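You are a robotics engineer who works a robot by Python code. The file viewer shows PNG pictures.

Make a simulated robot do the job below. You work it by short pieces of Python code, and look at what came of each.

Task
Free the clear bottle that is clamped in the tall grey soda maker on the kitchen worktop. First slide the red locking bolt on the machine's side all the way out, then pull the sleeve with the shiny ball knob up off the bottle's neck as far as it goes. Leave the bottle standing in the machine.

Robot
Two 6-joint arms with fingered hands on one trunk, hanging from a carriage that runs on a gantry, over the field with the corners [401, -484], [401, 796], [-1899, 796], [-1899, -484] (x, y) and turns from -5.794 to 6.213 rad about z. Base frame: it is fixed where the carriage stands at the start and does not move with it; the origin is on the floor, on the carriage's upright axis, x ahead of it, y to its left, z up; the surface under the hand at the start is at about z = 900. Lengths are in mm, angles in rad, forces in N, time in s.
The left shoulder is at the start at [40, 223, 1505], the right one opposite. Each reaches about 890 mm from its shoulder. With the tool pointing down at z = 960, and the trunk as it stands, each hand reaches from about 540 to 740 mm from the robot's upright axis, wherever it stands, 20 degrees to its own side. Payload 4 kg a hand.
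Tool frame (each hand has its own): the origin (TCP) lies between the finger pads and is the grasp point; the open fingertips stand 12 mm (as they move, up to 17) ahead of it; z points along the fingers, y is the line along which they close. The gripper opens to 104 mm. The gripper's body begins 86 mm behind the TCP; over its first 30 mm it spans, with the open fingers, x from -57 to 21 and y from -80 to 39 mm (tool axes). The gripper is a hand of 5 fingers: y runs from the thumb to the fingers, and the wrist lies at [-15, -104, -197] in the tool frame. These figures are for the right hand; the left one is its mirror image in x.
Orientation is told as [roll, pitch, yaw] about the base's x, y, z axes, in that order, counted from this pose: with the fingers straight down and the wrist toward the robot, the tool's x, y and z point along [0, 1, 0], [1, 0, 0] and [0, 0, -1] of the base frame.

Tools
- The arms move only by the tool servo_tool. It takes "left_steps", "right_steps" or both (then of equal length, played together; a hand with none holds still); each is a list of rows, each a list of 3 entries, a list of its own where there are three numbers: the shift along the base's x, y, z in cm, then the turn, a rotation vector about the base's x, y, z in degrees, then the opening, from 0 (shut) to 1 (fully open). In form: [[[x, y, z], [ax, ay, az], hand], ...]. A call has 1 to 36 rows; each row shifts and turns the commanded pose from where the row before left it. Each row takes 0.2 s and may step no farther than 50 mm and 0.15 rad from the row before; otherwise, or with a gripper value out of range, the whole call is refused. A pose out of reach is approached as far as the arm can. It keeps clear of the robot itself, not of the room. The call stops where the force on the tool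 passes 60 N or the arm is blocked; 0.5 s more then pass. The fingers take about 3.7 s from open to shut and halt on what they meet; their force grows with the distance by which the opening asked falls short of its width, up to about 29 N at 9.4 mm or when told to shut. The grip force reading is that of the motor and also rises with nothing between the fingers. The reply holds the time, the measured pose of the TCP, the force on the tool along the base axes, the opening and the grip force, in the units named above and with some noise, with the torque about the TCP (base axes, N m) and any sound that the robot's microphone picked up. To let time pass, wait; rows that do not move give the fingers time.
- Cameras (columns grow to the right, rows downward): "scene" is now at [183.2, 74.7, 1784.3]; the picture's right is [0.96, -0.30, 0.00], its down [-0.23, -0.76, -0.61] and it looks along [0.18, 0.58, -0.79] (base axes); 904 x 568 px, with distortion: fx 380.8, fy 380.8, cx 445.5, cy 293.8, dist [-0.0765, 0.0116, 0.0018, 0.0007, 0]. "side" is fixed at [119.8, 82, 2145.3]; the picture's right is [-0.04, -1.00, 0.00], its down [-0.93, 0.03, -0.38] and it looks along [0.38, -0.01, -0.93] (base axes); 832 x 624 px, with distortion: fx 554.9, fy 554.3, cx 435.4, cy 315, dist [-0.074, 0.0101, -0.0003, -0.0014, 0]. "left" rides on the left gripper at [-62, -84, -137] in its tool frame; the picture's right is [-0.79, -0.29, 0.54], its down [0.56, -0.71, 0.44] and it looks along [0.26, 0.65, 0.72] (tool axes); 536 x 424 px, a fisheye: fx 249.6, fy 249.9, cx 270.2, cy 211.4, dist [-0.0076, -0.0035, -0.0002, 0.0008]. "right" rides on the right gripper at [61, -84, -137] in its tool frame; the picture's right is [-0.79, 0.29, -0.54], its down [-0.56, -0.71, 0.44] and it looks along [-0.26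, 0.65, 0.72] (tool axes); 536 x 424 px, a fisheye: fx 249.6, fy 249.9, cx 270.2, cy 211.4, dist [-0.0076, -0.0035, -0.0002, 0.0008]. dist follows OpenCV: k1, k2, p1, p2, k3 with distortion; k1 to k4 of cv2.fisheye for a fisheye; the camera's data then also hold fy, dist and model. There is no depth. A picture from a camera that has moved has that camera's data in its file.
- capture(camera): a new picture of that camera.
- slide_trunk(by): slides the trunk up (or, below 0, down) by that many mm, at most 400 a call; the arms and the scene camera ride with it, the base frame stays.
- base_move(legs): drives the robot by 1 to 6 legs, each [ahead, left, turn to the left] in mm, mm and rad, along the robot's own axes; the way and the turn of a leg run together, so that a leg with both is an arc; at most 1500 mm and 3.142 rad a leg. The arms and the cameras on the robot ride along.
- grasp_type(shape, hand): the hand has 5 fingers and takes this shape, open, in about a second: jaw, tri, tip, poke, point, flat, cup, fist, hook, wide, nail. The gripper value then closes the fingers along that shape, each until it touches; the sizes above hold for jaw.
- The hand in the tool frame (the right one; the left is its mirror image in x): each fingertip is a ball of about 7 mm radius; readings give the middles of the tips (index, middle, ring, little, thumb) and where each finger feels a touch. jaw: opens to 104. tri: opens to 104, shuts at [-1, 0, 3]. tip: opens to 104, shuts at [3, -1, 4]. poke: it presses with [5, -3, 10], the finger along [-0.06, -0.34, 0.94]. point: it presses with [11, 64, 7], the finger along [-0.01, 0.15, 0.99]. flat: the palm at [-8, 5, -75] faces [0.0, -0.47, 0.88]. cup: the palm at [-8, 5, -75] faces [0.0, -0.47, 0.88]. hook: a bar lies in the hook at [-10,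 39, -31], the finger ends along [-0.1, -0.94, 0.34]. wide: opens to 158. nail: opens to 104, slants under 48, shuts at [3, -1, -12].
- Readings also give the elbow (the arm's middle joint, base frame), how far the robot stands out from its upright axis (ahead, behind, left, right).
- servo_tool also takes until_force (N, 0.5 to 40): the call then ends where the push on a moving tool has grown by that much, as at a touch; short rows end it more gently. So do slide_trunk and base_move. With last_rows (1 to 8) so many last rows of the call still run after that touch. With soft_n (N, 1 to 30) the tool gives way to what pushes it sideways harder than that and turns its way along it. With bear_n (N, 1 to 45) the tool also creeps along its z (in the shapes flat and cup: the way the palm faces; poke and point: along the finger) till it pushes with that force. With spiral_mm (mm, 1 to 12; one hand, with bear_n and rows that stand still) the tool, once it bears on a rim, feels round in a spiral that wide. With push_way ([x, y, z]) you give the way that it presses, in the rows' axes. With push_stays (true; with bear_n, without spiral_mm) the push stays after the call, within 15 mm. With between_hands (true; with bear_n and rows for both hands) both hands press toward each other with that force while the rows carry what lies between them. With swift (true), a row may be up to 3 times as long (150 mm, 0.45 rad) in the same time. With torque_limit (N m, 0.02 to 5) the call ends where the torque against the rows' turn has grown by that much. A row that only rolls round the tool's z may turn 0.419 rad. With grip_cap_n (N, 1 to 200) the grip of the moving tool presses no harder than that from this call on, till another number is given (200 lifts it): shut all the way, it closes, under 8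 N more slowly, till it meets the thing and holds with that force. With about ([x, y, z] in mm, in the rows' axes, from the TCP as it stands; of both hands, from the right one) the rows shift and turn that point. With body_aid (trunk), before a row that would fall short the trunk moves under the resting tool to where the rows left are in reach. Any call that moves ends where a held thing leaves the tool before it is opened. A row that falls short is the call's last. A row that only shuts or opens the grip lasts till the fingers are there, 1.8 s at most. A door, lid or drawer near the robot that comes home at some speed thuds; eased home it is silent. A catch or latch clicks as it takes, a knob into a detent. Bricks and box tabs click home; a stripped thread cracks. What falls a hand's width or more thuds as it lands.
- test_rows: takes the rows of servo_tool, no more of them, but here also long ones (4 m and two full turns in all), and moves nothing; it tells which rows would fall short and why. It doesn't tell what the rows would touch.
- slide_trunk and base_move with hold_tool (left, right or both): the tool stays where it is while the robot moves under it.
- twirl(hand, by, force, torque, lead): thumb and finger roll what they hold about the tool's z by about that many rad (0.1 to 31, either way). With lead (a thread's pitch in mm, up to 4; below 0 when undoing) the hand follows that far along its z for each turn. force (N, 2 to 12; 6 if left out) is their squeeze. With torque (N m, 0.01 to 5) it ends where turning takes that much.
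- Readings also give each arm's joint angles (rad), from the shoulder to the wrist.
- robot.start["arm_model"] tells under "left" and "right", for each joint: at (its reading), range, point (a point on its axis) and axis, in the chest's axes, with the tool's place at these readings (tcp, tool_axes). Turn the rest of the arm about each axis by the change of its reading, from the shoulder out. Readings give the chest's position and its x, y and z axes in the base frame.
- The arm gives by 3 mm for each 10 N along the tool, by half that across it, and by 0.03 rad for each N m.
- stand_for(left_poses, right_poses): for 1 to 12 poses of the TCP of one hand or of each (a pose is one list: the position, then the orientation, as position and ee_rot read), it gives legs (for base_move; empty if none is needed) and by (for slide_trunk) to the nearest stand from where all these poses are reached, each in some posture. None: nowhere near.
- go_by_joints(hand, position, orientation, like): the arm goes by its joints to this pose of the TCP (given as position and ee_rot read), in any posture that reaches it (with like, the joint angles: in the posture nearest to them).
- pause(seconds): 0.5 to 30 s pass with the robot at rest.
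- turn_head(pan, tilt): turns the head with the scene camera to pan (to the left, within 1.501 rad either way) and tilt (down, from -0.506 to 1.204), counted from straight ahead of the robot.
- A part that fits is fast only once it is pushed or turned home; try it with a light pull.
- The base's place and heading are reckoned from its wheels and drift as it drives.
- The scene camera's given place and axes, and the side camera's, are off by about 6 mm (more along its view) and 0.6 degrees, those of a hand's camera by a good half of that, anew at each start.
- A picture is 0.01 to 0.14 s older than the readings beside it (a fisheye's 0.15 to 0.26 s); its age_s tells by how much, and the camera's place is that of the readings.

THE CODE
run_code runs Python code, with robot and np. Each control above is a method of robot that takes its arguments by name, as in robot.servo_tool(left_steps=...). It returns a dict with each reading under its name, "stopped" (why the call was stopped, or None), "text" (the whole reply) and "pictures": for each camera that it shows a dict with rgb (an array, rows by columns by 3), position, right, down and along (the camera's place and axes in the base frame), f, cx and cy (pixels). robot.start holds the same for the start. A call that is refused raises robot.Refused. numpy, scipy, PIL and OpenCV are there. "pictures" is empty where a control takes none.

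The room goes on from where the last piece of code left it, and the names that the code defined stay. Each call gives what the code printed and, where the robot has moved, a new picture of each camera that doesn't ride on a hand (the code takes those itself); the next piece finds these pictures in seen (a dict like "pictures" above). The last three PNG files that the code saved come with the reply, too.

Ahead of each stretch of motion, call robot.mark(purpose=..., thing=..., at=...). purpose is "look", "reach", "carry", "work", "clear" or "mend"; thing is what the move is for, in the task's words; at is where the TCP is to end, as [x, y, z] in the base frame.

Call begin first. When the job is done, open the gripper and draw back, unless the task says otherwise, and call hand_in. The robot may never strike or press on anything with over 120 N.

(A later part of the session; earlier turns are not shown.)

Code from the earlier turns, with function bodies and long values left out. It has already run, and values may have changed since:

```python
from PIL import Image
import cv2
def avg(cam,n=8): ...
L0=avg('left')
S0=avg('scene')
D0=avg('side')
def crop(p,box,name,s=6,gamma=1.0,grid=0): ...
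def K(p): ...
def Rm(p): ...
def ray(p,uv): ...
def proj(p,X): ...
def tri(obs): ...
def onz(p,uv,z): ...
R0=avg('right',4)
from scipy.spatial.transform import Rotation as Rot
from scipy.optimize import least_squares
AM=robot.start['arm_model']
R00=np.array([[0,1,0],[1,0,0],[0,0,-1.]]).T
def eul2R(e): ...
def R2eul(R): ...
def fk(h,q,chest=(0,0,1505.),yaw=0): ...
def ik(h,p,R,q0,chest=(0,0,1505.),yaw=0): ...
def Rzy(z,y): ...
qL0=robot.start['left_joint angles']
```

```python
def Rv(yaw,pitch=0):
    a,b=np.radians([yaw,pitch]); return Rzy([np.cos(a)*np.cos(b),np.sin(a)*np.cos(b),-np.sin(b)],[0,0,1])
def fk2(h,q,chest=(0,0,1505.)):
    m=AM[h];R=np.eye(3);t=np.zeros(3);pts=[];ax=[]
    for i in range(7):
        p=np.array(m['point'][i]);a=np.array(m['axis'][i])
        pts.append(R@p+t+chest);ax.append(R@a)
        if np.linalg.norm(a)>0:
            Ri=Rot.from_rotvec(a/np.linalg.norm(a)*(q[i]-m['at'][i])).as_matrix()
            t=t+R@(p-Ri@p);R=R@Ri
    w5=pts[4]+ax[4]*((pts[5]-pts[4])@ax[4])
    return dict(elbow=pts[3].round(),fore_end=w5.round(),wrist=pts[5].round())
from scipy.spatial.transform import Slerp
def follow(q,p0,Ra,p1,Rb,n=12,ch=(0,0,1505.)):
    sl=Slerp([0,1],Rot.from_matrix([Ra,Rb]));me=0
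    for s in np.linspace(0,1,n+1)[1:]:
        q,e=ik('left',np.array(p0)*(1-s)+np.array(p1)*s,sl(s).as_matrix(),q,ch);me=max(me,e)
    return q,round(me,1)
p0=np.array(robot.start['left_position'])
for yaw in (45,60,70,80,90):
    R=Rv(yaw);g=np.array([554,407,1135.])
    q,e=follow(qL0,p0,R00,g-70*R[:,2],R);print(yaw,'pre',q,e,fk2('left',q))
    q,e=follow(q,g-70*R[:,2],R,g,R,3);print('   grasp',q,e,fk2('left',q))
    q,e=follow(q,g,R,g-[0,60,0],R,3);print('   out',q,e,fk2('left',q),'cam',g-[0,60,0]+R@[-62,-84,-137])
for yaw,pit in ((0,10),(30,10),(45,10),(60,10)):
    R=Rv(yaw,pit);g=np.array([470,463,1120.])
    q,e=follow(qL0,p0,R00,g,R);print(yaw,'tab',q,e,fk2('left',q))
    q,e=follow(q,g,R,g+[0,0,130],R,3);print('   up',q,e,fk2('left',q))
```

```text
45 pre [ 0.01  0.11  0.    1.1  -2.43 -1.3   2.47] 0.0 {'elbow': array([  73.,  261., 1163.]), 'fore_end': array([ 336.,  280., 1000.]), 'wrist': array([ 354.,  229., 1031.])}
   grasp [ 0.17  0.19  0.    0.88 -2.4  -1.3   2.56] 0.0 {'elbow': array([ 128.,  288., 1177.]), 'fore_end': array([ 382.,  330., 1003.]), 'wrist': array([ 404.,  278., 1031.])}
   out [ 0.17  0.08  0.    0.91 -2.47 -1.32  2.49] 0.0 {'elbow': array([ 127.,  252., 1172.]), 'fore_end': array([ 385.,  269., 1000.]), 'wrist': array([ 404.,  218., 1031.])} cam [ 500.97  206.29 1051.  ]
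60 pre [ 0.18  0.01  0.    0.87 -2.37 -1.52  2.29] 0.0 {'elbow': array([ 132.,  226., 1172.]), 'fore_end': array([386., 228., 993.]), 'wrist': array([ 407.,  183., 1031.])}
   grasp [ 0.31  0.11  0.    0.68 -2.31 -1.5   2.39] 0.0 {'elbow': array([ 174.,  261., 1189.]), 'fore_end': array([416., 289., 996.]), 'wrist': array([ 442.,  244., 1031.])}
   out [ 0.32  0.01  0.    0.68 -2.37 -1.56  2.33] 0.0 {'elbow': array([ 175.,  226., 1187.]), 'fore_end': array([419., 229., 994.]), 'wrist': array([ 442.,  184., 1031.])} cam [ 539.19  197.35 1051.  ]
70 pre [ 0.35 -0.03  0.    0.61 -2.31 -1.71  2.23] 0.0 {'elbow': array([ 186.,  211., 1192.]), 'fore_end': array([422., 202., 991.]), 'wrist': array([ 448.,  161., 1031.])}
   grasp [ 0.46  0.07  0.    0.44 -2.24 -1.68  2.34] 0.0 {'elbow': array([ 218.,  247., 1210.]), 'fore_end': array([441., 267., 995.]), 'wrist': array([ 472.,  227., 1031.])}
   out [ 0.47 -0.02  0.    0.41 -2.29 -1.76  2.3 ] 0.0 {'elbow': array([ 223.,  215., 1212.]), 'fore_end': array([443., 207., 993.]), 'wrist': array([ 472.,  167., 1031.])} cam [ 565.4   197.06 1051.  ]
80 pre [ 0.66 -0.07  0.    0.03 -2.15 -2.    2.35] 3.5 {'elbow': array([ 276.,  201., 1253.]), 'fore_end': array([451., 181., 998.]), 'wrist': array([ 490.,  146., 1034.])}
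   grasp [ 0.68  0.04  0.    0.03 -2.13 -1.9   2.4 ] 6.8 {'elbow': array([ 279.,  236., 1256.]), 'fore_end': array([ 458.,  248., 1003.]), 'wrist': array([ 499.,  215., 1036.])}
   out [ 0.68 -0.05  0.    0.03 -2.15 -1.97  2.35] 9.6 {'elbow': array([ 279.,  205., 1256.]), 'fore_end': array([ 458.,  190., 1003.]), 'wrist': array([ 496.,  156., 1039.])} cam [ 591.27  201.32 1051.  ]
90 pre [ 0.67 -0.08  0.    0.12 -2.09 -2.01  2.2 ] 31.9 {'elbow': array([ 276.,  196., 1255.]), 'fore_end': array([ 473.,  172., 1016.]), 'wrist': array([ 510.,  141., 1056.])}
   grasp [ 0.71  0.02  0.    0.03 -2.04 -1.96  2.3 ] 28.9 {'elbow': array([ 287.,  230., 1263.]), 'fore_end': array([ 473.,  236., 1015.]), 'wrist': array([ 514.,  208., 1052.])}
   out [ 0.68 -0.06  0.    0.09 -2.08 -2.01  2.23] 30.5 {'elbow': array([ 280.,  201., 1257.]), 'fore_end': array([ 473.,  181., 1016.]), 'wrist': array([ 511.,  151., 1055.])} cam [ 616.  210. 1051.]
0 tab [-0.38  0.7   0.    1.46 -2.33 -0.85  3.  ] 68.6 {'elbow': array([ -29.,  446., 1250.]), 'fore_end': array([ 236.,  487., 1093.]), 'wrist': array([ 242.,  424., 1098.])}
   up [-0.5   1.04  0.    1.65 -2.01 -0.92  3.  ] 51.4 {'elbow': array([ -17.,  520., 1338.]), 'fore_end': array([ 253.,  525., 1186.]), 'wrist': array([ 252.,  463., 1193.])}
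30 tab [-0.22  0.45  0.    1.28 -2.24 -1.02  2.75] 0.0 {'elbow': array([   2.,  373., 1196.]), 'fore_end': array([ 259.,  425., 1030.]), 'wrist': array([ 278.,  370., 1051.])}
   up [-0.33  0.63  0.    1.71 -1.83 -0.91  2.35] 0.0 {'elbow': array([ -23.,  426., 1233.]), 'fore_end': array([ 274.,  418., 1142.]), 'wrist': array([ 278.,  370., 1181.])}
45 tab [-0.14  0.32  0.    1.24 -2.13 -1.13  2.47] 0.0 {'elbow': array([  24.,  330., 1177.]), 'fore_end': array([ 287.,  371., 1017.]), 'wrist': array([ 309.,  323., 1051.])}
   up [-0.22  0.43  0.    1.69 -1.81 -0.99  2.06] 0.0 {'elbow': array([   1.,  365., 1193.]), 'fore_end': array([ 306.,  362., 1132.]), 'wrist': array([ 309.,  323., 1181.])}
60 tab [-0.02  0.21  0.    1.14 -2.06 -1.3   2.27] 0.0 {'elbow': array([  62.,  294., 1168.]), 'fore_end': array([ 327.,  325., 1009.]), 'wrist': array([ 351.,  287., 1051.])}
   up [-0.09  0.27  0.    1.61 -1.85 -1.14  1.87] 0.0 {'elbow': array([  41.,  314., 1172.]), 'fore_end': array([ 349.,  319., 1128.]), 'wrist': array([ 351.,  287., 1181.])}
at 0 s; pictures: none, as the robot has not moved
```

```python
print('scale',tri([(L0,(500,243)),(S0,(441,509)),(D0,(384,492))]),tri([(L0,(342,148)),(S0,(511,455)),(D0,(358,411))]))
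print('bread',tri([(S0,(440,350)),(D0,(224,445))]),tri([(L0,(166,319)),(D0,(224,445))]))
def Ry(d): return Rot.from_rotvec([0,np.radians(d),0]).as_matrix()
Rb=Ry(13)@Rv(62,0)
g=np.array([555,407,1135.])
pre=g-65*Rb[:,2]; pre[2]=1138
def rows_from(poses,p,R,ops):
    rows=[]
    for (pp,RR),o in zip(poses,ops):
        rows.append([list(map(float,(pp-p)/10)),list(map(float,np.degrees(Rot.from_matrix(RR@R.T).as_rotvec()))),float(o)]);p,R=pp,RR
    return rows
def bez(pts,s):
    pts=[np.array(a,float) for a in pts]
    while len(pts)>1: pts=[a*(1-s)+b*s for a,b in zip(pts[:-1],pts[1:])]
    return pts[0]
def ease(n,k=0.5):
    t=np.linspace(0,1,n+1)[1:];return (1-k)*t+k*(3*t*t-2*t**3)
def path(pts,Ra,Rb,n,k=0.5):
    sl=Slerp([0,1],Rot.from_matrix([Ra,Rb]))
    return [(bez(pts,s),sl(min(s,1)).as_matrix()) for s in ease(n,k)]
Rs=eul2R(robot.start['left_ee_rot'])
N=20
poses=path([p0,p0+[40,0,110],pre-[70,30,-10],pre],Rs,Rb,N)
q=np.array(qL0)
for pp,RR in poses:
    q,e=ik('left',pp,RR,q);d=fk2('left',q)
    print(pp.round(),q,round(e,1),d['fore_end'],d['wrist'],'cam',(pp+RR@[-62,-84,-137]).round(),'thumb',(pp+RR@[0,-60,3]).round())
rows=rows_from(poses,p0,Rs,np.linspace(1,0.5,N))
print(robot.test_rows(left_steps=rows)['text'])
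```

```text
scale (array([215.8, 188.3, 915.7]), [array([5.4, 6.7]), array([ 3.4, -1.4]), array([-0.1,  0.1])]) (array([388. , 245.5, 929.3]), [array([ 5.2, -0.6]), array([ 1.5, -2.3]), array([-0.7,  1.1])])
bread (array([316.9, 535.2, 931. ]), [array([ 2.2, -1.1]), array([0.3, 2.9])]) (array([324.9, 534.7, 932.8]), [array([-0.3,  1.6]), array([ 0.5, -0.9])])
[294. 345. 991.] [-0.65  0.36  0.    2.15  0.07 -0.82  0.3 ] 0.0 [ 169.  293. 1172.] [ 182.  353. 1185.] cam [ 206.  278. 1123.] thumb [234. 344. 986.]
[ 299.  345. 1002.] [-0.66  0.32  0.    2.17 -0.01 -0.81  0.32] 0.0 [ 167.  284. 1175.] [ 179.  344. 1191.] cam [ 208.  271. 1128.] thumb [239. 343. 994.]
[ 305.  345. 1015.] [-0.65  0.27  0.    2.19 -0.11 -0.79  0.34] 0.0 [ 166.  274. 1177.] [ 177.  332. 1197.] cam [ 211.  263. 1133.] thumb [ 246.  341. 1004.]
[ 314.  344. 1028.] [-0.65  0.21  0.    2.2  -0.22 -0.77  0.36] 0.0 [ 168.  262. 1179.] [ 176.  320. 1202.] cam [ 215.  255. 1138.] thumb [ 256.  339. 1014.]
[ 324.  343. 1042.] [-0.63  0.14  0.    2.2  -0.34 -0.73  0.38] 0.0 [ 172.  249. 1179.] [ 176.  305. 1206.] cam [ 222.  245. 1141.] thumb [ 267.  336. 1024.]
[ 336.  342. 1056.] [-0.61  0.07  0.    2.18 -0.48 -0.69  0.41] 0.0 [ 177.  236. 1176.] [ 180.  290. 1208.] cam [ 232.  235. 1143.] thumb [ 280.  334. 1034.]
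[ 349.  340. 1069.] [-0.58  0.01  0.    2.15 -0.64 -0.63  0.49] 0.0 [ 185.  225. 1169.] [ 185.  275. 1207.] cam [ 245.  225. 1144.] thumb [ 296.  331. 1043.]
[ 364.  339. 1082.] [-0.55 -0.03  0.    2.1  -0.84 -0.58  0.63] 0.0 [ 194.  216. 1158.] [ 194.  259. 1204.] cam [ 260.  215. 1143.] thumb [ 313.  329. 1052.]
[ 380.  337. 1094.] [-0.52 -0.05  0.    2.03 -1.09 -0.55  0.83] 0.0 [ 203.  212. 1144.] [ 205.  243. 1198.] cam [ 277.  207. 1140.] thumb [ 332.  327. 1059.]
[ 396.  336. 1105.] [-0.48 -0.05  0.    1.96 -1.33 -0.55  1.05] 0.0 [ 215.  211. 1130.] [ 219.  229. 1190.] cam [ 297.  199. 1135.] thumb [ 352.  326. 1066.]
[ 413.  335. 1114.] [-0.43 -0.04  0.    1.89 -1.54 -0.59  1.25] 0.0 [ 229.  212. 1117.] [ 236.  216. 1180.] cam [ 319.  192. 1129.] thumb [ 372.  326. 1071.]
[ 430.  335. 1122.] [-0.37 -0.04  0.    1.82 -1.72 -0.65  1.41] 0.0 [ 247.  212. 1105.] [ 254.  205. 1167.] cam [ 342.  187. 1122.] thumb [ 393.  326. 1076.]
[ 447.  335. 1128.] [-0.31 -0.04  0.    1.74 -1.87 -0.72  1.54] 0.0 [ 265.  211. 1094.] [ 274.  195. 1153.] cam [ 365.  184. 1114.] thumb [ 413.  327. 1079.]
[ 462.  336. 1133.] [-0.25 -0.03  0.    1.65 -1.99 -0.8   1.65] 0.0 [ 285.  212. 1081.] [ 295.  188. 1139.] cam [ 389.  183. 1105.] thumb [ 433.  330. 1081.]
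[ 477.  338. 1136.] [-0.18 -0.03  0.    1.55 -2.08 -0.88  1.74] 0.0 [ 304.  212. 1069.] [ 315.  183. 1123.] cam [ 411.  183. 1096.] thumb [ 451.  333. 1082.]
[ 490.  340. 1138.] [-0.12 -0.02  0.    1.45 -2.16 -0.98  1.82] 0.0 [ 323.  214. 1057.] [ 335.  180. 1108.] cam [ 433.  185. 1087.] thumb [ 467.  336. 1082.]
[ 501.  342. 1139.] [-0.05 -0.02  0.    1.34 -2.22 -1.07  1.88] 0.0 [ 341.  216. 1046.] [ 354.  179. 1094.] cam [ 453.  188. 1079.] thumb [ 482.  340. 1082.]
[ 511.  345. 1139.] [ 0.01 -0.01  0.    1.24 -2.26 -1.15  1.93] 0.0 [ 356.  219. 1035.] [ 372.  180. 1081.] cam [ 470.  192. 1071.] thumb [ 495.  344. 1081.]
[ 519.  347. 1139.] [ 0.06 -0.    0.    1.15 -2.3  -1.23  1.98] 0.0 [ 370.  222. 1026.] [ 386.  181. 1070.] cam [ 485.  196. 1064.] thumb [ 505.  349. 1080.]
[ 525.  350. 1138.] [ 0.11  0.    0.    1.06 -2.32 -1.3   2.02] 0.0 [ 381.  225. 1018.] [ 399.  182. 1060.] cam [ 497.  200. 1058.] thumb [ 513.  352. 1079.]
every row is in reach
left fingertips at the last pose, as now bent (base frame): [[548.0, 346.0, 1191.0], [531.0, 357.0, 1196.0], [511.0, 363.0, 1201.0], [481.0, 359.0, 1204.0], [512.0, 350.0, 1080.0]]
at 0 s; pictures: scene, side
```

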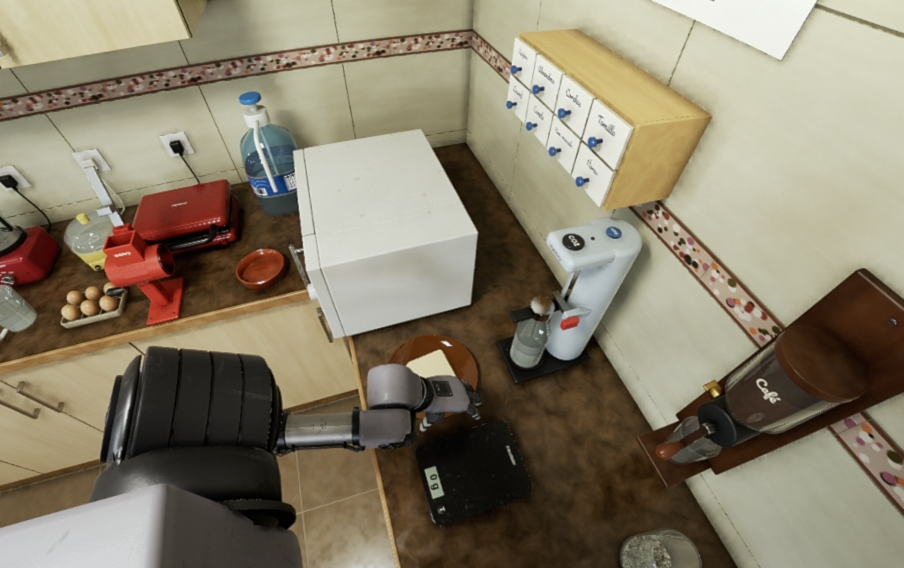

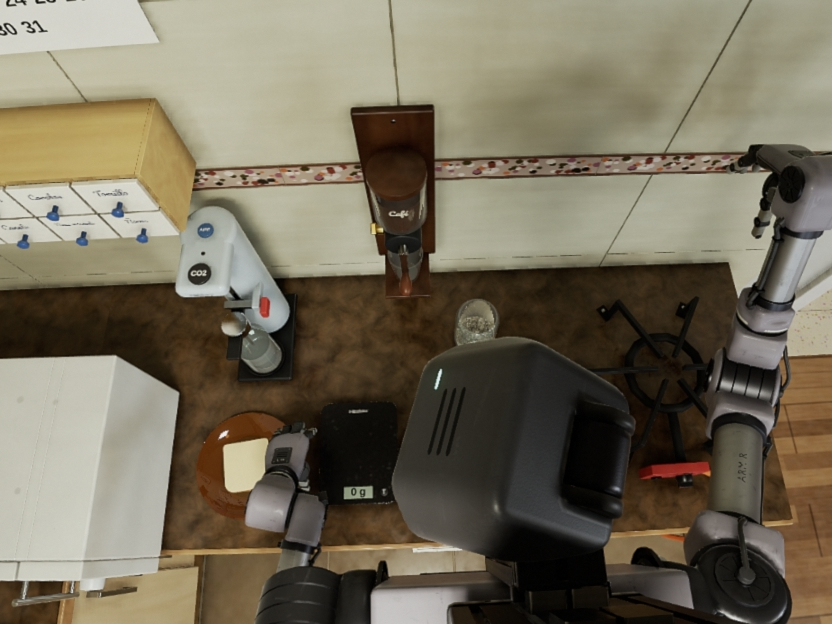

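```python
robot.mark(purpose='reach',thing='red locking bolt',at=[float(v) for v in g])
r=robot.grasp_type(shape='tip',hand='left')
def show(r):
    print('stopped',r['stopped'])
    for k in ('time_s','left_position','left_ee_rot','left_force','left_moment','left_opening','left_grasp_force','left_fingertips','left_joint angles','chest position'): print(' ',k,r.get(k))
    for k in r:
        if k not in robot.start: print(' ',k,r[k])
show(r)
r=robot.servo_tool(left_steps=rows); show(r)
cp,cR=poses[-1]
r1=r
L1=avg('left');S1=avg('scene');D1=avg('side')
crop(L1,(0,0,536,424),'c.png',2,0.8,50)
crop(S1,(480,270,620,420),'a.png',7,0.7,10)
crop(D1,(210,270,350,385),'b.png',7,0.7,10)
```

```text
stopped None
  time_s 0.9
  left_position [290.1, 345.3, 981.8]
  left_ee_rot [0.001, 0.0, -0.001]
  left_force [-0.8, 0.5, -1.0]
  left_moment [0.01, -0.02, 0.0]
  left_opening 99.1
  left_grasp_force 0.1
  left_fingertips [[-10.8, 57.0, 2.5], [9.9, -3.1, -41.3], [25.8, -7.0, -50.4], [41.7, -10.1, -54.5], [0.2, -59.6, 2.7]]
  left_joint angles [-0.646, 0.38, 0.0, 2.135, 0.14, -0.829, 0.272]
  chest position [-0.8, 0.5, 1505.1]
stopped None
  time_s 5.4
  left_position [523.2, 347.7, 1138.0]
  left_ee_rot [1.096, -1.342, -0.015]
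  left_force [0.3, 0.9, -0.3]
  left_moment [0.01, -0.01, -0.01]
  left_opening 49.1
  left_grasp_force 0.1
  left_fingertips [[-8.3, 29.7, 4.2], [9.7, -4.7, -47.8], [25.4, -7.1, -55.4], [42.2, -10.1, -61.6], [0.2, -33.2, 3.0]]
  left_joint angles [0.106, 0.003, 0.0, 1.063, -2.323, -1.3, 2.019]
  chest position [-0.9, 0.4, 1505.1]
  left joints allow a turn about the tool's z of [1.222, -1.047]
at 5 s; pictures: scene, side, c.png, a.png, b.png
```

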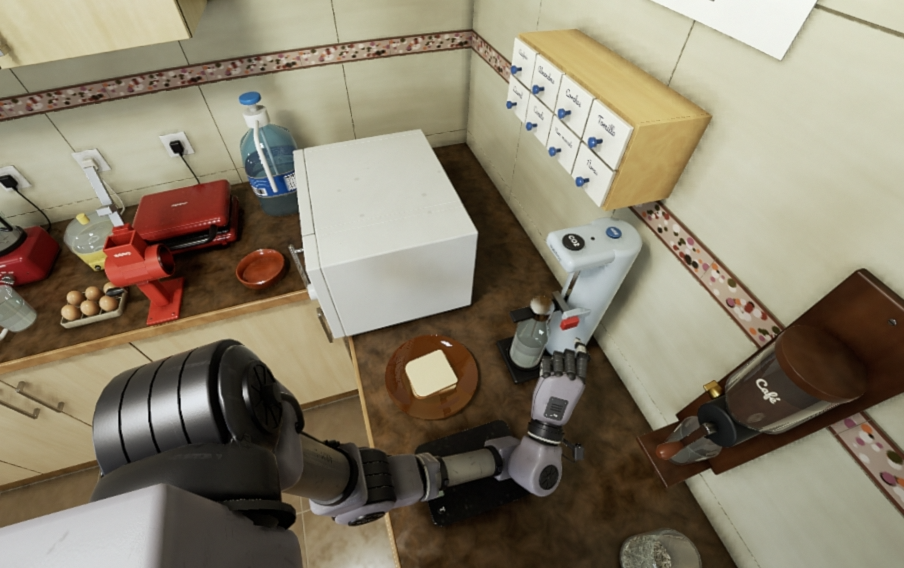

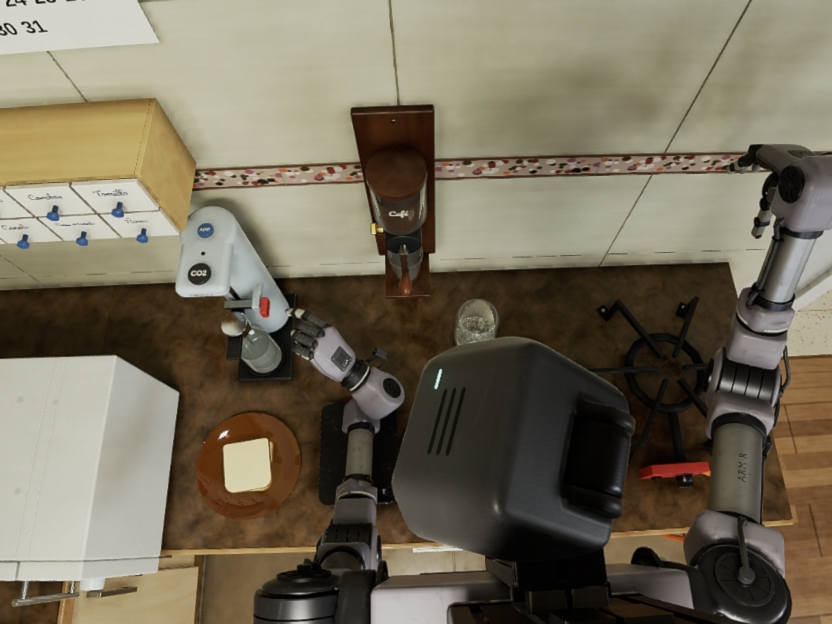

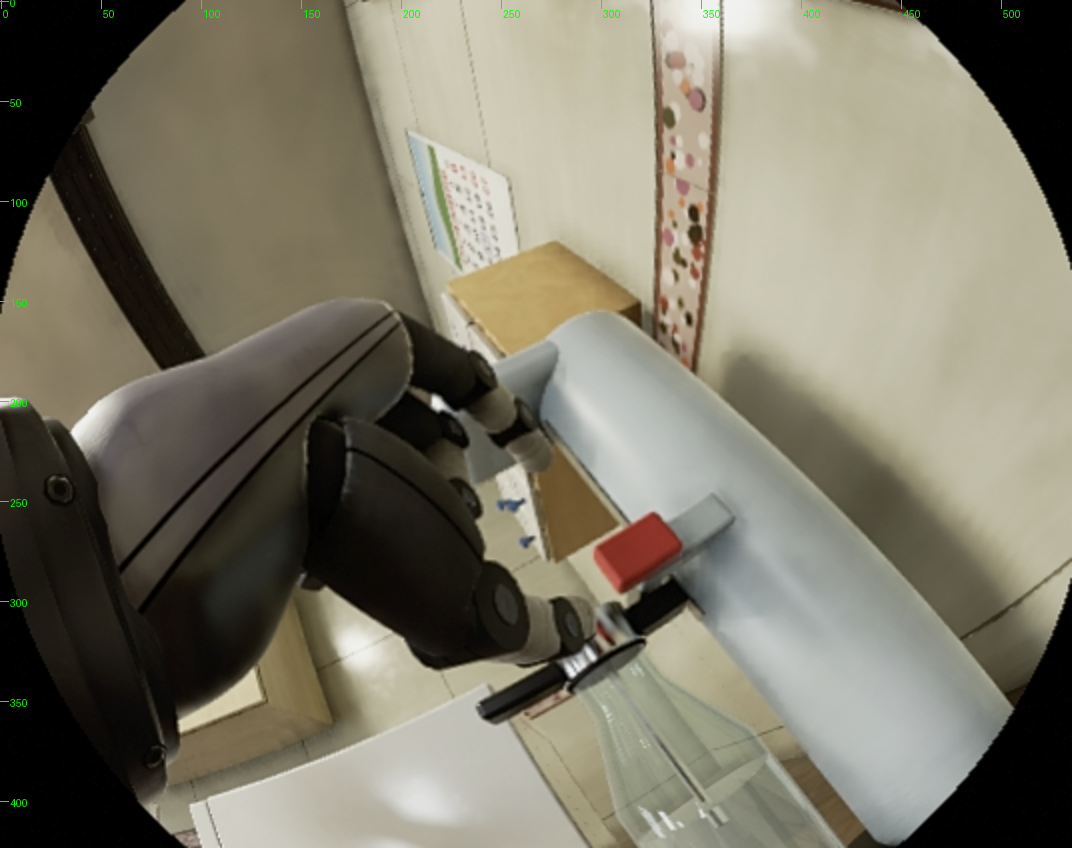

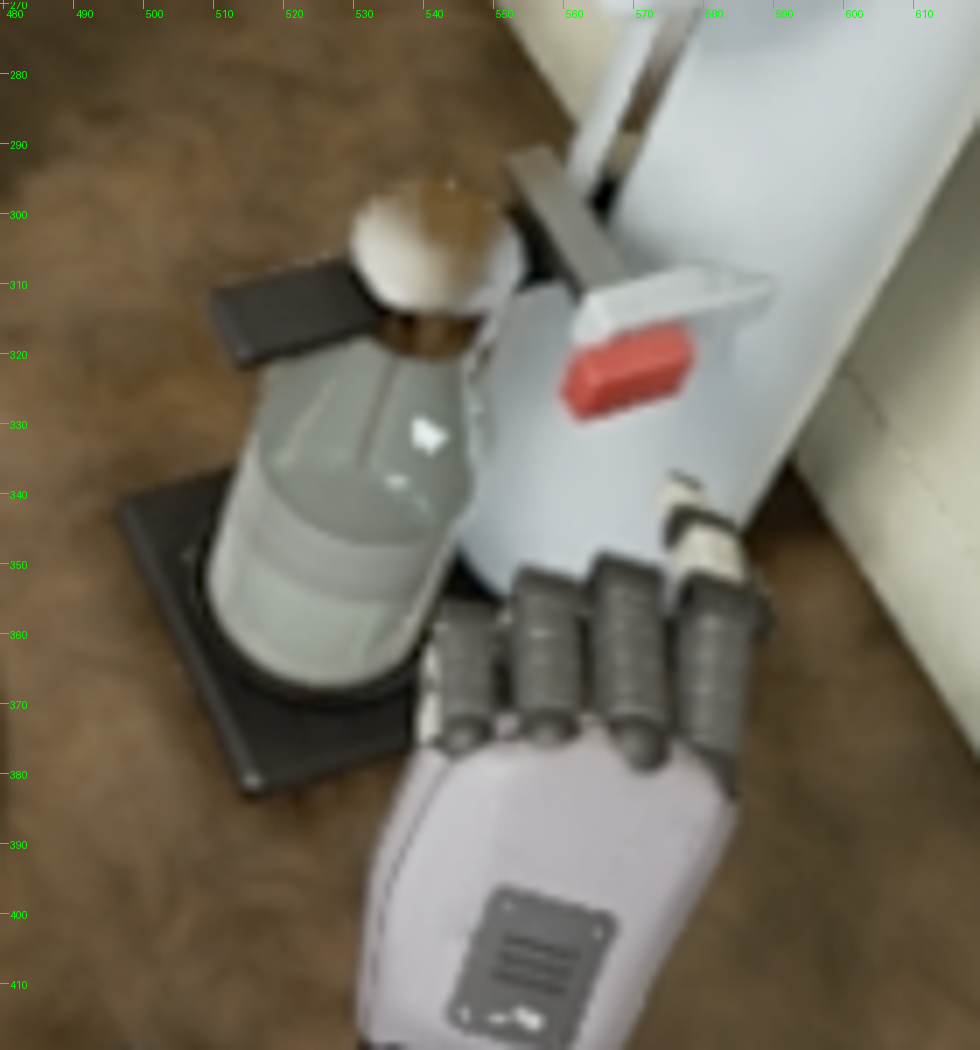

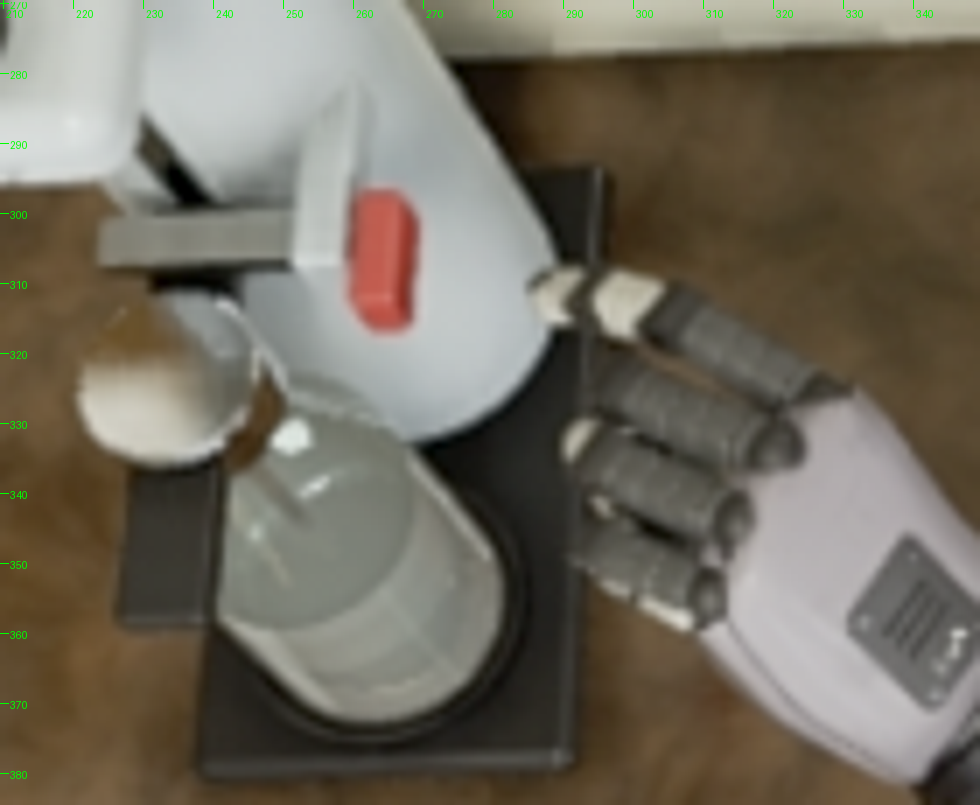

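```python
def tips(r):
    R=eul2R(r['left_ee_rot']);return np.array(r['left_position'])+np.array(r['left_fingertips'])@R.T
T1=tips(r1);print(T1, cp)
for n,p in (('L1',L1),('S1',S1),('D1',D1)): print(n,proj(p,T1[[0,4]]),p['position'])
print('L0',proj(L0,tips(robot.start)))
def over(p,box,name,s,pts=[],lines=[],circ=[],gamma=0.7,grid=10):
    crop(p,box,name,s,gamma,grid)
    from PIL import ImageDraw
    im=Image.open(name);d=ImageDraw.Draw(im)
    f=lambda X:(proj(p,X)-box[:2]+.5)*s
    for X in pts:
        u,v=f(X)[0];d.ellipse([u-2,v-2,u+2,v+2],fill=(0,255,255))
    for X,rad in circ:
        u,v=f(X)[0];rr=rad*p['f']/np.linalg.norm(X-p['position'])*s;d.ellipse([u-rr,v-rr,u+rr,v+rr],outline=(0,255,255))
    for Ln in lines:
        d.line([tuple(a) for a in f(Ln)],fill=(0,255,0))
    im.save(name)
over(L1,(230,205,375,370),'c.png',7,circ=[(T1[0],7),(T1[4],7)])
over(L0,(190,170,330,370),'a.png',5,circ=[(t,7) for t in tips(robot.start)])
```

```text
[[ 538.99  347.4  1164.82]
 [ 491.88  310.09 1140.34]
 [ 474.36  310.77 1141.95]
 [ 456.4   313.2  1143.06]
 [ 516.87  350.55 1105.39]] [ 525.27  349.61 1138.  ]
L1 [[271.15 224.82]
 [288.62 305.88]] [ 495.1  200.6 1058. ]
S1 [[582.5  340.25]
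 [563.63 356.98]] [ 183.1   74.7 1784.3]
D1 [[289.56 309.94]
 [294.5  331.54]] [ 119.8   82.  2145.3]
L0 [[264.3  199.35]
 [245.19 213.47]
 [223.09 224.23]
 [191.05 233.85]
 [302.62 345.1 ]]
at 5 s; pictures: c.png, a.png
```

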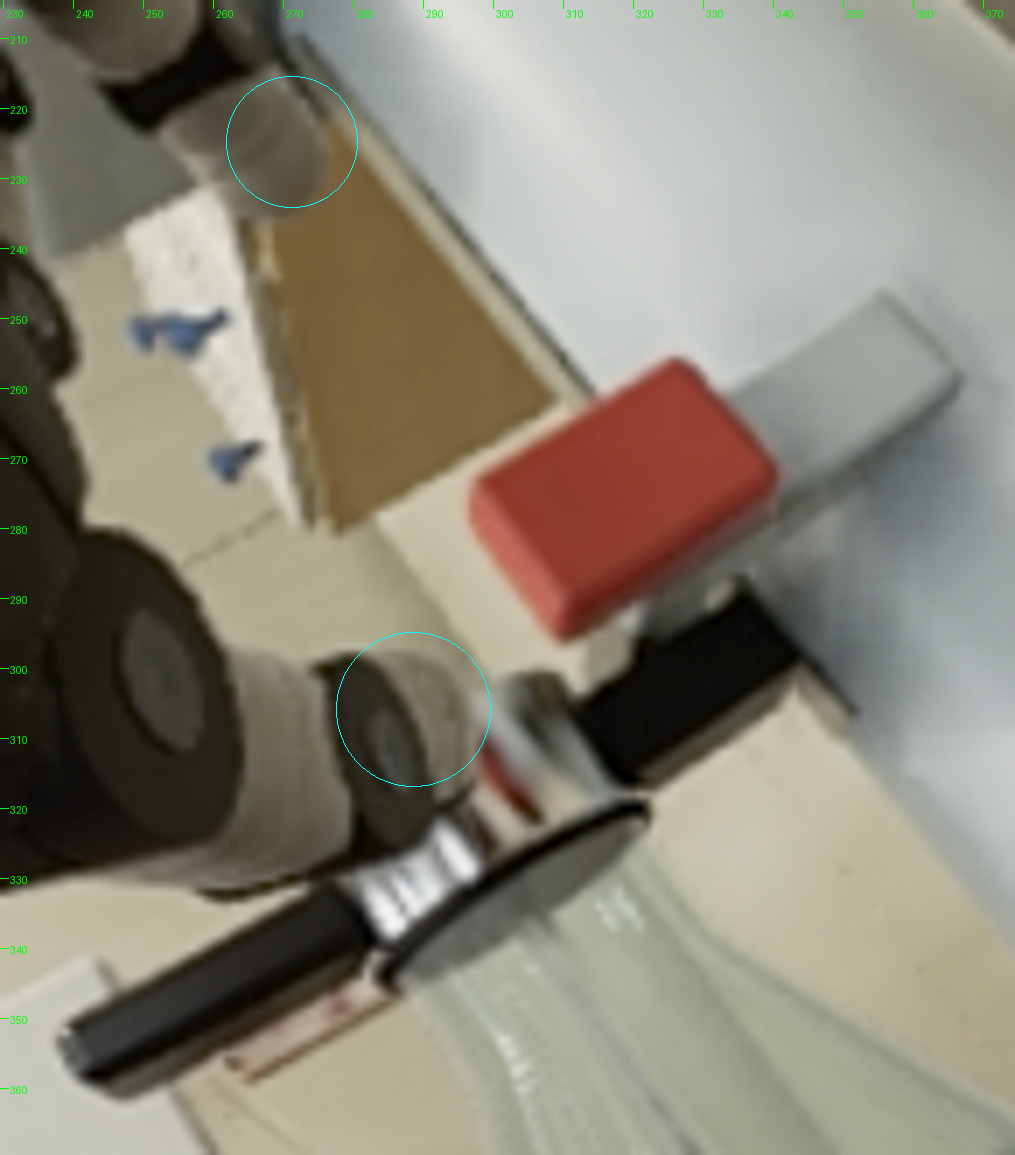

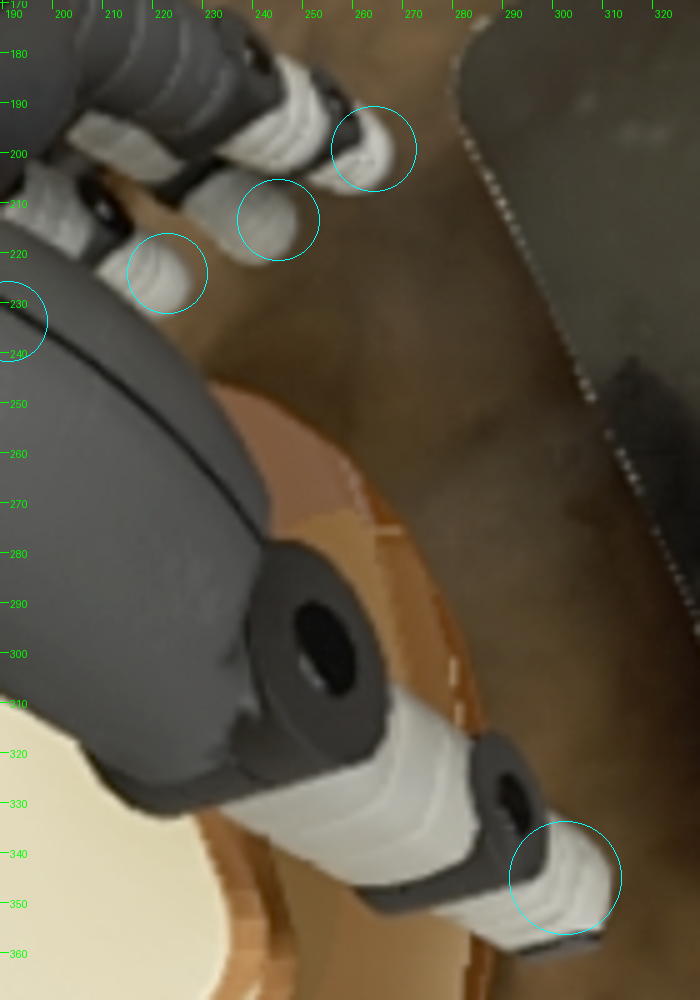

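```python
def adj(p,x):
    q=dict(p);R=Rm(p);Rn=Rot.from_rotvec(np.radians(x[3:])).as_matrix()@R
    q['position']=p['position']+R.T@x[:3];q['right'],q['down'],q['along']=Rn;return q
# corner signs (x: -front,+back ; y: -outer/right ; z)
red_obs=[('L1',(-1,-1,1),(297.5,273)),('L1',(1,-1,1),(327,254.8)),('L1',(1,-1,-1),(341,271.5)),('L1',(-1,-1,-1),(310.5,291)),('L1',(-1,1,1),(296.3,278.5)),('L1',(-1,1,-1),(310,296.7)),
('L0',(-1,-1,1),(107.3,68)),('L0',(-1,-1,-1),(117.8,76.5)),('L0',(1,-1,1),(113.8,62.3)),('L0',(1,-1,-1),(123.5,71)),('L0',(-1,1,1),(102,73.5)),('L0',(-1,1,-1),(113,82.7)),
('D',(-1,1,1),(259.2,313)),('D',(-1,-1,1),(265,312.7)),('D',(1,1,1),(260.5,296.3)),('D',(1,-1,1),(266,296.3)),('D',(1,-1,-1),(269.3,301)),('D',(-1,-1,-1),(268,316.7)),
('S',(-1,1,1),(561,320)),('S',(1,1,1),(576.5,315.3)),('S',(1,-1,1),(578.7,319.5)),('S',(-1,-1,-1),(562.3,330)),('S',(1,-1,-1),(576.7,325.7))]
tab_obs=[('L1',(0,-1,1),(238.3,350.5)),('L1',(0,-1,-1),(242.5,358)),('L1',(0,1,-1),(245.5,362)),('L0',(0,-1,1),(76.8,133.3)),('L0',(0,-1,-1),(82,136.5)),('L0',(0,1,1),(68,148)),('L0',(0,1,-1),(74,151.7)),('D',(0,-1,1),(239.5,358.3)),('D',(0,1,1),(226,358.7)),('S',(0,-1,1),(514.2,321)),('S',(0,1,1),(509,311.3))]
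T0=tips(robot.start)
tip_obs=[('L1',T1[0],(267,226.5)),('L1',T1[4],(287,307.5)),('L0',T0[0],(260,199.7)),('L0',T0[1],(240.5,214)),('L0',T0[2],(219.5,225)),('L0',T0[4],(300.5,345.5)),('D',T1[0],(289,312)),('D',T1[4],(293.5,333)),('S',T1[0],(578,340.7))]
free=[[('S',(573.1,241.4)),('D',(199.1,273.1))],[('S',(613.3,232)),('D',(205.1,230))],[('S',(892,321.5)),('D',(392.7,120))],[('S',(767,391)),('D',(398,213))],[('L0',(98.5,82)),('S',(563.5,311.5)),('D',(251.5,307))],[('L1',(356,246)),('S',(590.5,309.3)),('D',(260,282))]]
def cams(x): return {'L0':adj(L0,x[:6]),'L1':adj(L1,x[:6]),'S':adj(S0,x[6:12]),'D':adj(D0,x[12:18])}
def res(x):
    C=cams(x);Rz=Rot.from_rotvec([0,0,np.radians(x[18])]).as_matrix();o=[]
    for c,s,uv in red_obs:o+=list((proj(C[c],x[19:22]+Rz@(np.array(s)*x[22:25]/2))[0]-uv)/0.6)
    for c,s,uv in tab_obs:o+=list((proj(C[c],x[25:28]+Rz@(np.array(s)*np.r_[0,x[28:30]]/2))[0]-uv)/0.8)
    for c,X,uv in tip_obs:o+=list((proj(C[c],X)[0]-uv)/1.8)
    for i,ob in enumerate(free):
        for c,uv in ob:o+=list((proj(C[c],x[30+3*i:33+3*i])[0]-uv)/0.8)
    o+=list(x[:18]/np.r_[[2.2]*3,[.3]*3,[4,4,6],[.45]*3,[4,4,6],[.45]*3])
    return np.array(o)
C0=cams(np.zeros(18))
x0=np.r_[np.zeros(19),556,407,1135,36,12,22,455,463,1120,24,8,np.concatenate([tri([(C0[c],uv) for c,uv in ob])[0] for ob in free])]
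s=least_squares(res,x0);X=s.x;sd=np.sqrt(np.diag(np.linalg.inv(s.jac.T@s.jac)))
print('rms',np.sqrt(np.mean(s.fun**2)));print('cams',X[:18]);print('yaw',X[18],sd[18]);print('red',X[19:25],sd[19:25]);print('tab',X[25:30],sd[25:30]);print(X[30:].reshape(-1,3))
C=cams(X)
for uv in [(238.5,379),(289.7,377.5),(295,294)]: print(onz(C['D'],uv,912))
for uv in [(515.6,380.7),(590,358),(497,342)]: print(onz(C['S'],uv,912))
zt=X[21]+6
print('bar',[onz(C['D'],uv,zt) for uv in [(223.5,307.3),(224,300.3),(251,306.5),(251.5,299.3)]],[onz(C['S'],uv,zt) for uv in [(551.5,292),(557.5,290)]])
print('sleeve',tri([(C['L0'],(83,111)),(C['S'],(542,304.5)),(C['D'],(233.3,323.5))]))
```

```text
rms 0.5409441607743963
cams [ 1.26 -0.48  1.15  0.03 -0.32 -0.14  3.76 -1.04  2.41 -0.34 -0.63 -0.24  0.02 -0.83 -0.09 -0.14  0.04 -0.19]
yaw 1.32516493022604 0.781428621895365
red [ 566.24  408.54 1132.83   34.26   11.33   21.4 ] [0.75 1.07 0.74 0.47 0.5  0.4 ]
tab [ 464.55  466.62 1117.29   24.42    8.71] [0.73 1.22 0.69 0.93 0.73]
[[ 553.68  467.19 1314.  ]
 [ 638.2   467.27 1314.21]
 [ 737.5   127.01 1458.64]
 [ 633.61  125.63 1350.9 ]
 [ 563.44  431.92 1141.39]
 [ 620.83  419.25 1140.54]]
[483.3 526.3 912. ]
[482.8 406.8 912. ]
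[694.8 406.3 912. ]
[482.  408.4 912. ]
[693.2 406.4 912. ]
[480.4 525.3 912. ]
bar [array([ 566. ,  488.9, 1138.8]), array([ 581.3,  489.5, 1138.8]), array([ 565.5,  433.4, 1138.8]), array([ 581.2,  433.7, 1138.8])] [array([ 565.3,  488.1, 1138.8]), array([ 580.6,  489.1, 1138.8])]
sleeve (array([ 532.9,  466.9, 1133.6]), [array([-0.4,  0.5]), array([0. , 0.1]), array([ 0.3, -0.2])])
at 5 s; pictures: none, as the robot has not moved
```

```python
red=X[19:22].copy();tab=X[25:28].copy()
Rg=Ry(3)@Rv(62,0)
mid=np.array([-3,-2,3.7])
g=np.array([red[0],410,red[2]])-Rg@mid
pm=np.array(r['left_position'])
poses=path([pm,g],cR,Rg,7,0.8)
rows=rows_from(poses,pm,cR,np.linspace(0.48,0.38,7))
q,e=ik('left',g,Rg,r['left_joint angles']);print(g,q,e,fk2('left',q))
robot.mark(purpose='reach',thing='red locking bolt',at=[float(v) for v in g])
r=robot.servo_tool(left_steps=rows); show(r); cR=Rg
print(tips(r)[[0,4]])
L2=avg('left',4);S2=avg('scene',4);D2=avg('side',4)
def boxl(c,sz):
    import itertools
    V=[np.array(c)+np.array(s)*np.array(sz)/2 for s in itertools.product((-1,1),repeat=3)]
    return [np.array([V[i],V[j]]) for i in range(8) for j in range(i) if bin(i^j).count('1')==1]
over(adj(L2,X[:6]),(220,200,370,350),'c.png',6,lines=boxl(red,X[22:25]))
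crop(S2,(500,270,620,390),'a.png',7,0.7,10)
crop(D2,(210,270,330,375),'b.png',7,0.7,10)
```

```text
[ 561.97  408.14 1135.06] [ 0.33  0.1   0.    0.67 -2.3  -1.48  2.32] 2.902589296928477e-13 {'elbow': array([ 181.,  258., 1191.]), 'fore_end': array([ 424.,  285., 1001.]), 'wrist': array([ 451.,  241., 1036.])}
stopped None
  time_s 7.3
  left_position [561.2, 408.6, 1135.3]
  left_ee_rot [1.078, -1.522, 0.003]
  left_force [-0.3, 0.1, -0.2]
  left_moment [0.0, 0.02, 0.0]
  left_opening 41.1
  left_grasp_force 0.1
  left_fingertips [[-8.2, 26.6, 4.2], [9.7, -3.9, -46.7], [25.4, -7.1, -55.4], [42.2, -10.1, -61.6], [-0.3, -28.1, 2.7]]
  left_joint angles [0.335, 0.105, 0.0, 0.665, -2.297, -1.484, 2.327]
  chest position [-0.8, 0.5, 1505.1]
  left joints allow a turn about the tool's z of [1.396, -0.524]
[[ 571.7   408.45 1161.42]
 [ 561.36  410.84 1107.16]]
at 7 s; pictures: scene, side, c.png, a.png, b.png
```

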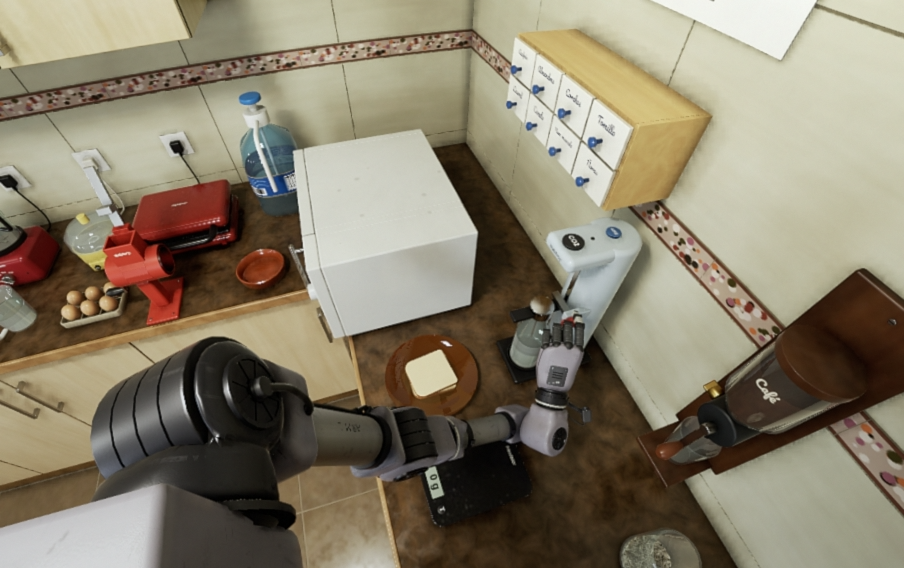

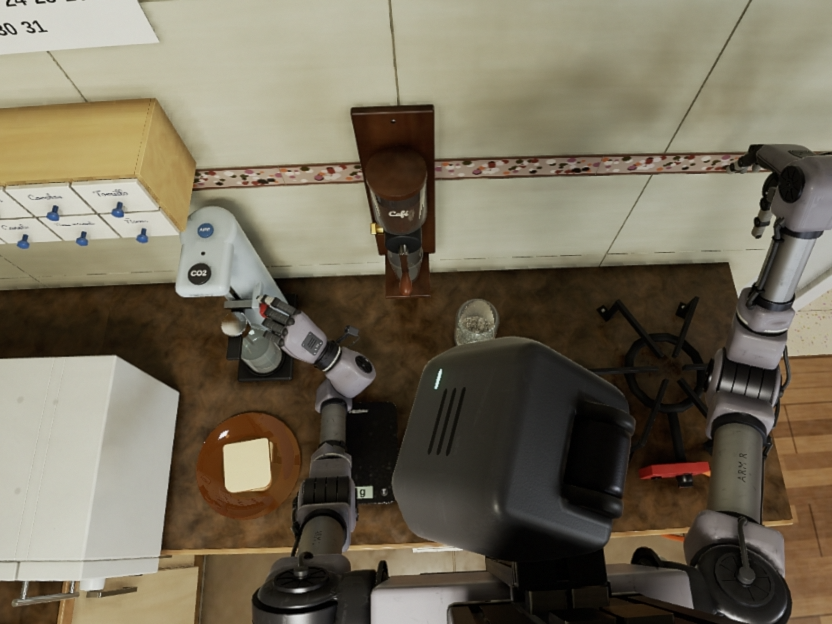

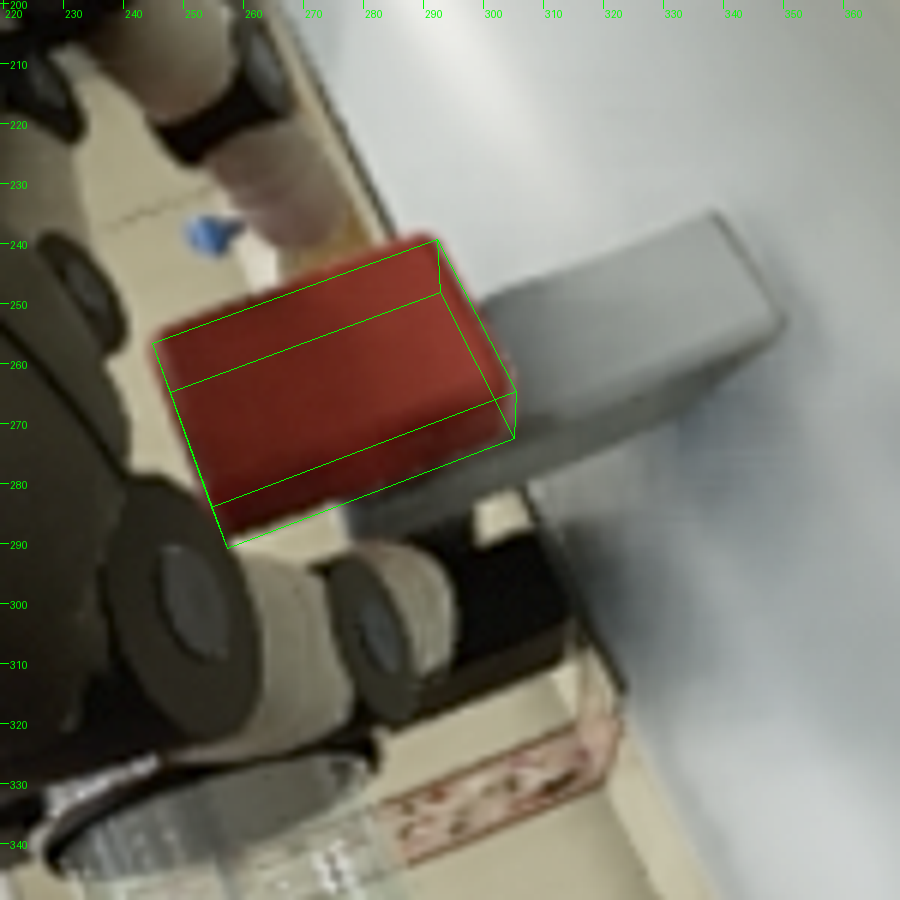

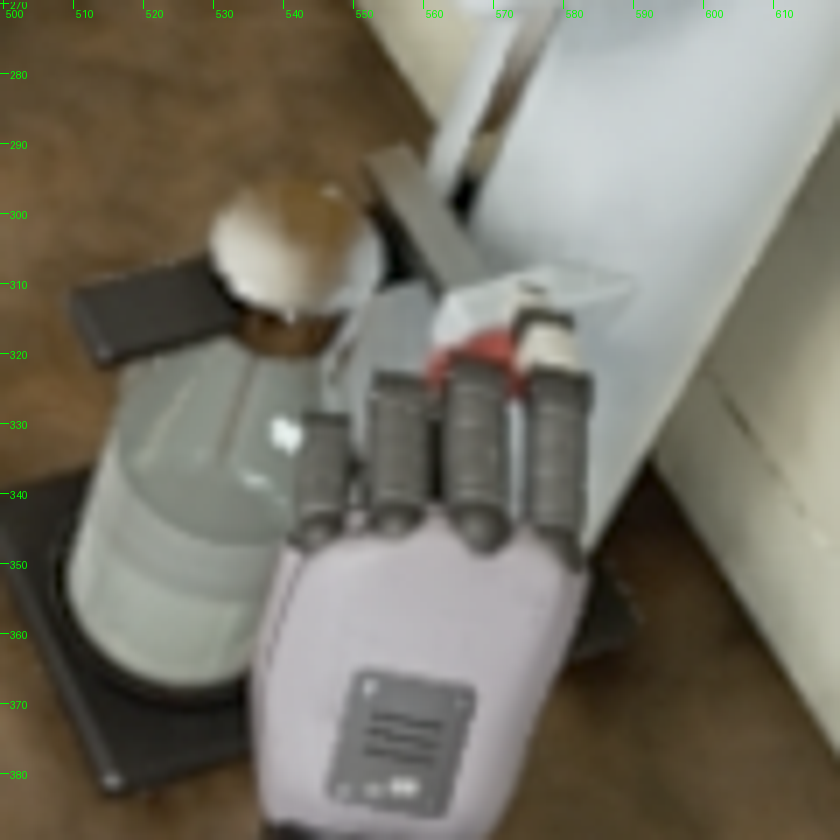

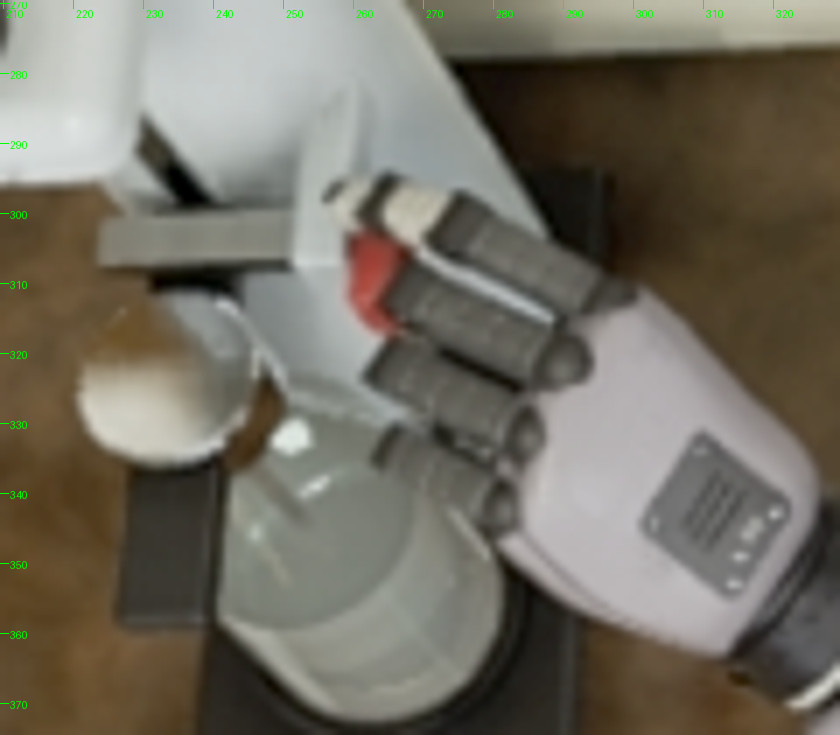

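```python
Z=[0,0,0]
r=robot.servo_tool(left_steps=[[Z,Z,0.0],[Z,Z,0.0]],grip_cap_n=22); show(r)
print(r['text']);print(tips(r)[[0,4]])
L3=avg('left',4)
over(adj(L3,X[:6]),(220,200,370,350),'c.png',6,lines=boxl(red,X[22:25]))
```

```text
stopped None
  time_s 9.2
  left_position [561.4, 408.7, 1135.2]
  left_ee_rot [1.016, -1.525, 0.065]
  left_force [1.8, 0.6, 0.4]
  left_moment [-0.06, -0.15, 0.0]
  left_opening 19.2
  left_grasp_force 21.7
  left_fingertips [[-6.7, 13.7, 4.1], [9.8, -2.4, -53.5], [26.2, -6.4, -61.9], [42.4, -10.2, -67.3], [0.9, -18.7, 3.2]]
  left_joint angles [0.337, 0.105, 0.0, 0.661, -2.295, -1.487, 2.33]
  chest position [-0.8, 0.5, 1505.0]
  left_mean force [0.27, 0.1, 0.11]
  left_touch [[-7.7, 11.1, 4.0], None, None, None, [0.6, -13.9, 2.0]]
  right_mean force [0.02, 0.05, 0.19]
  left joints allow a turn about the tool's z of [1.396, -0.524]
time_s: 9.2
left_position: [561.4, 408.7, 1135.2]
left_ee_rot: [1.016, -1.525, 0.065]
left_force: [1.8, 0.6, 0.4]
left_mean force: [0.27, 0.1, 0.11]
left_moment: [-0.06, -0.15, 0.0]
left_opening: 19.2
left_grasp_force: 21.7
left_shape: tip
left_fingertips: [[-6.7, 13.7, 4.1], [9.8, -2.4, -53.5], [26.2, -6.4, -61.9], [42.4, -10.2, -67.3], [0.9, -18.7, 3.2]]
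left_touch: [[-7.7, 11.1, 4.0], -, -, -, [0.6, -13.9, 2.0]]
left_joint angles: [0.337, 0.105, 0.0, 0.661, -2.295, -1.487, 2.33]
left_elbow: [181.0, 259.8, 1193.1]
right_position: [592.4, -424.9, 1426.5]
right_ee_rot: [0.0, -0.001, -0.001]
right_force: [0.3, -0.7, 0.9]
right_mean force: [0.02, 0.05, 0.19]
right_moment: [0.01, -0.01, 0.02]
right_opening: 103.6
right_grasp_force: 0.1
right_shape: jaw
right_fingertips: [[11.3, 58.0, 3.1], [-9.3, 59.1, 4.1], [-30.4, 58.9, 0.5], [-54.5, 54.6, -17.8], [0.4, -59.1, 1.7]]
right_joint angles: [0.997, 0.461, 0.0, 1.66, 0.478, -2.0, 0.044]
right_elbow: [313.1, -377.6, 1362.9]
left joints allow a turn about the tool's z of: [1.396, -0.524]
trunk travel left (down, up): [-758.0, 42.0]
robot x, y, heading: [-3.1, -1.9, -0.0]
stands out: [668.0, 94.0, 424.0, 487.0]
chest position: [-0.8, 0.5, 1505.0]
chest axes: [[1.0, 0.0, 0.0], [0.0, 1.0, 0.0], [0.0, 0.0, 1.0]]
head pan, tilt: [1.271, 0.915]
[[ 569.86  409.21 1148.53]
 [ 561.26  411.89 1116.48]]
at 9 s; pictures: scene, side, c.png
```

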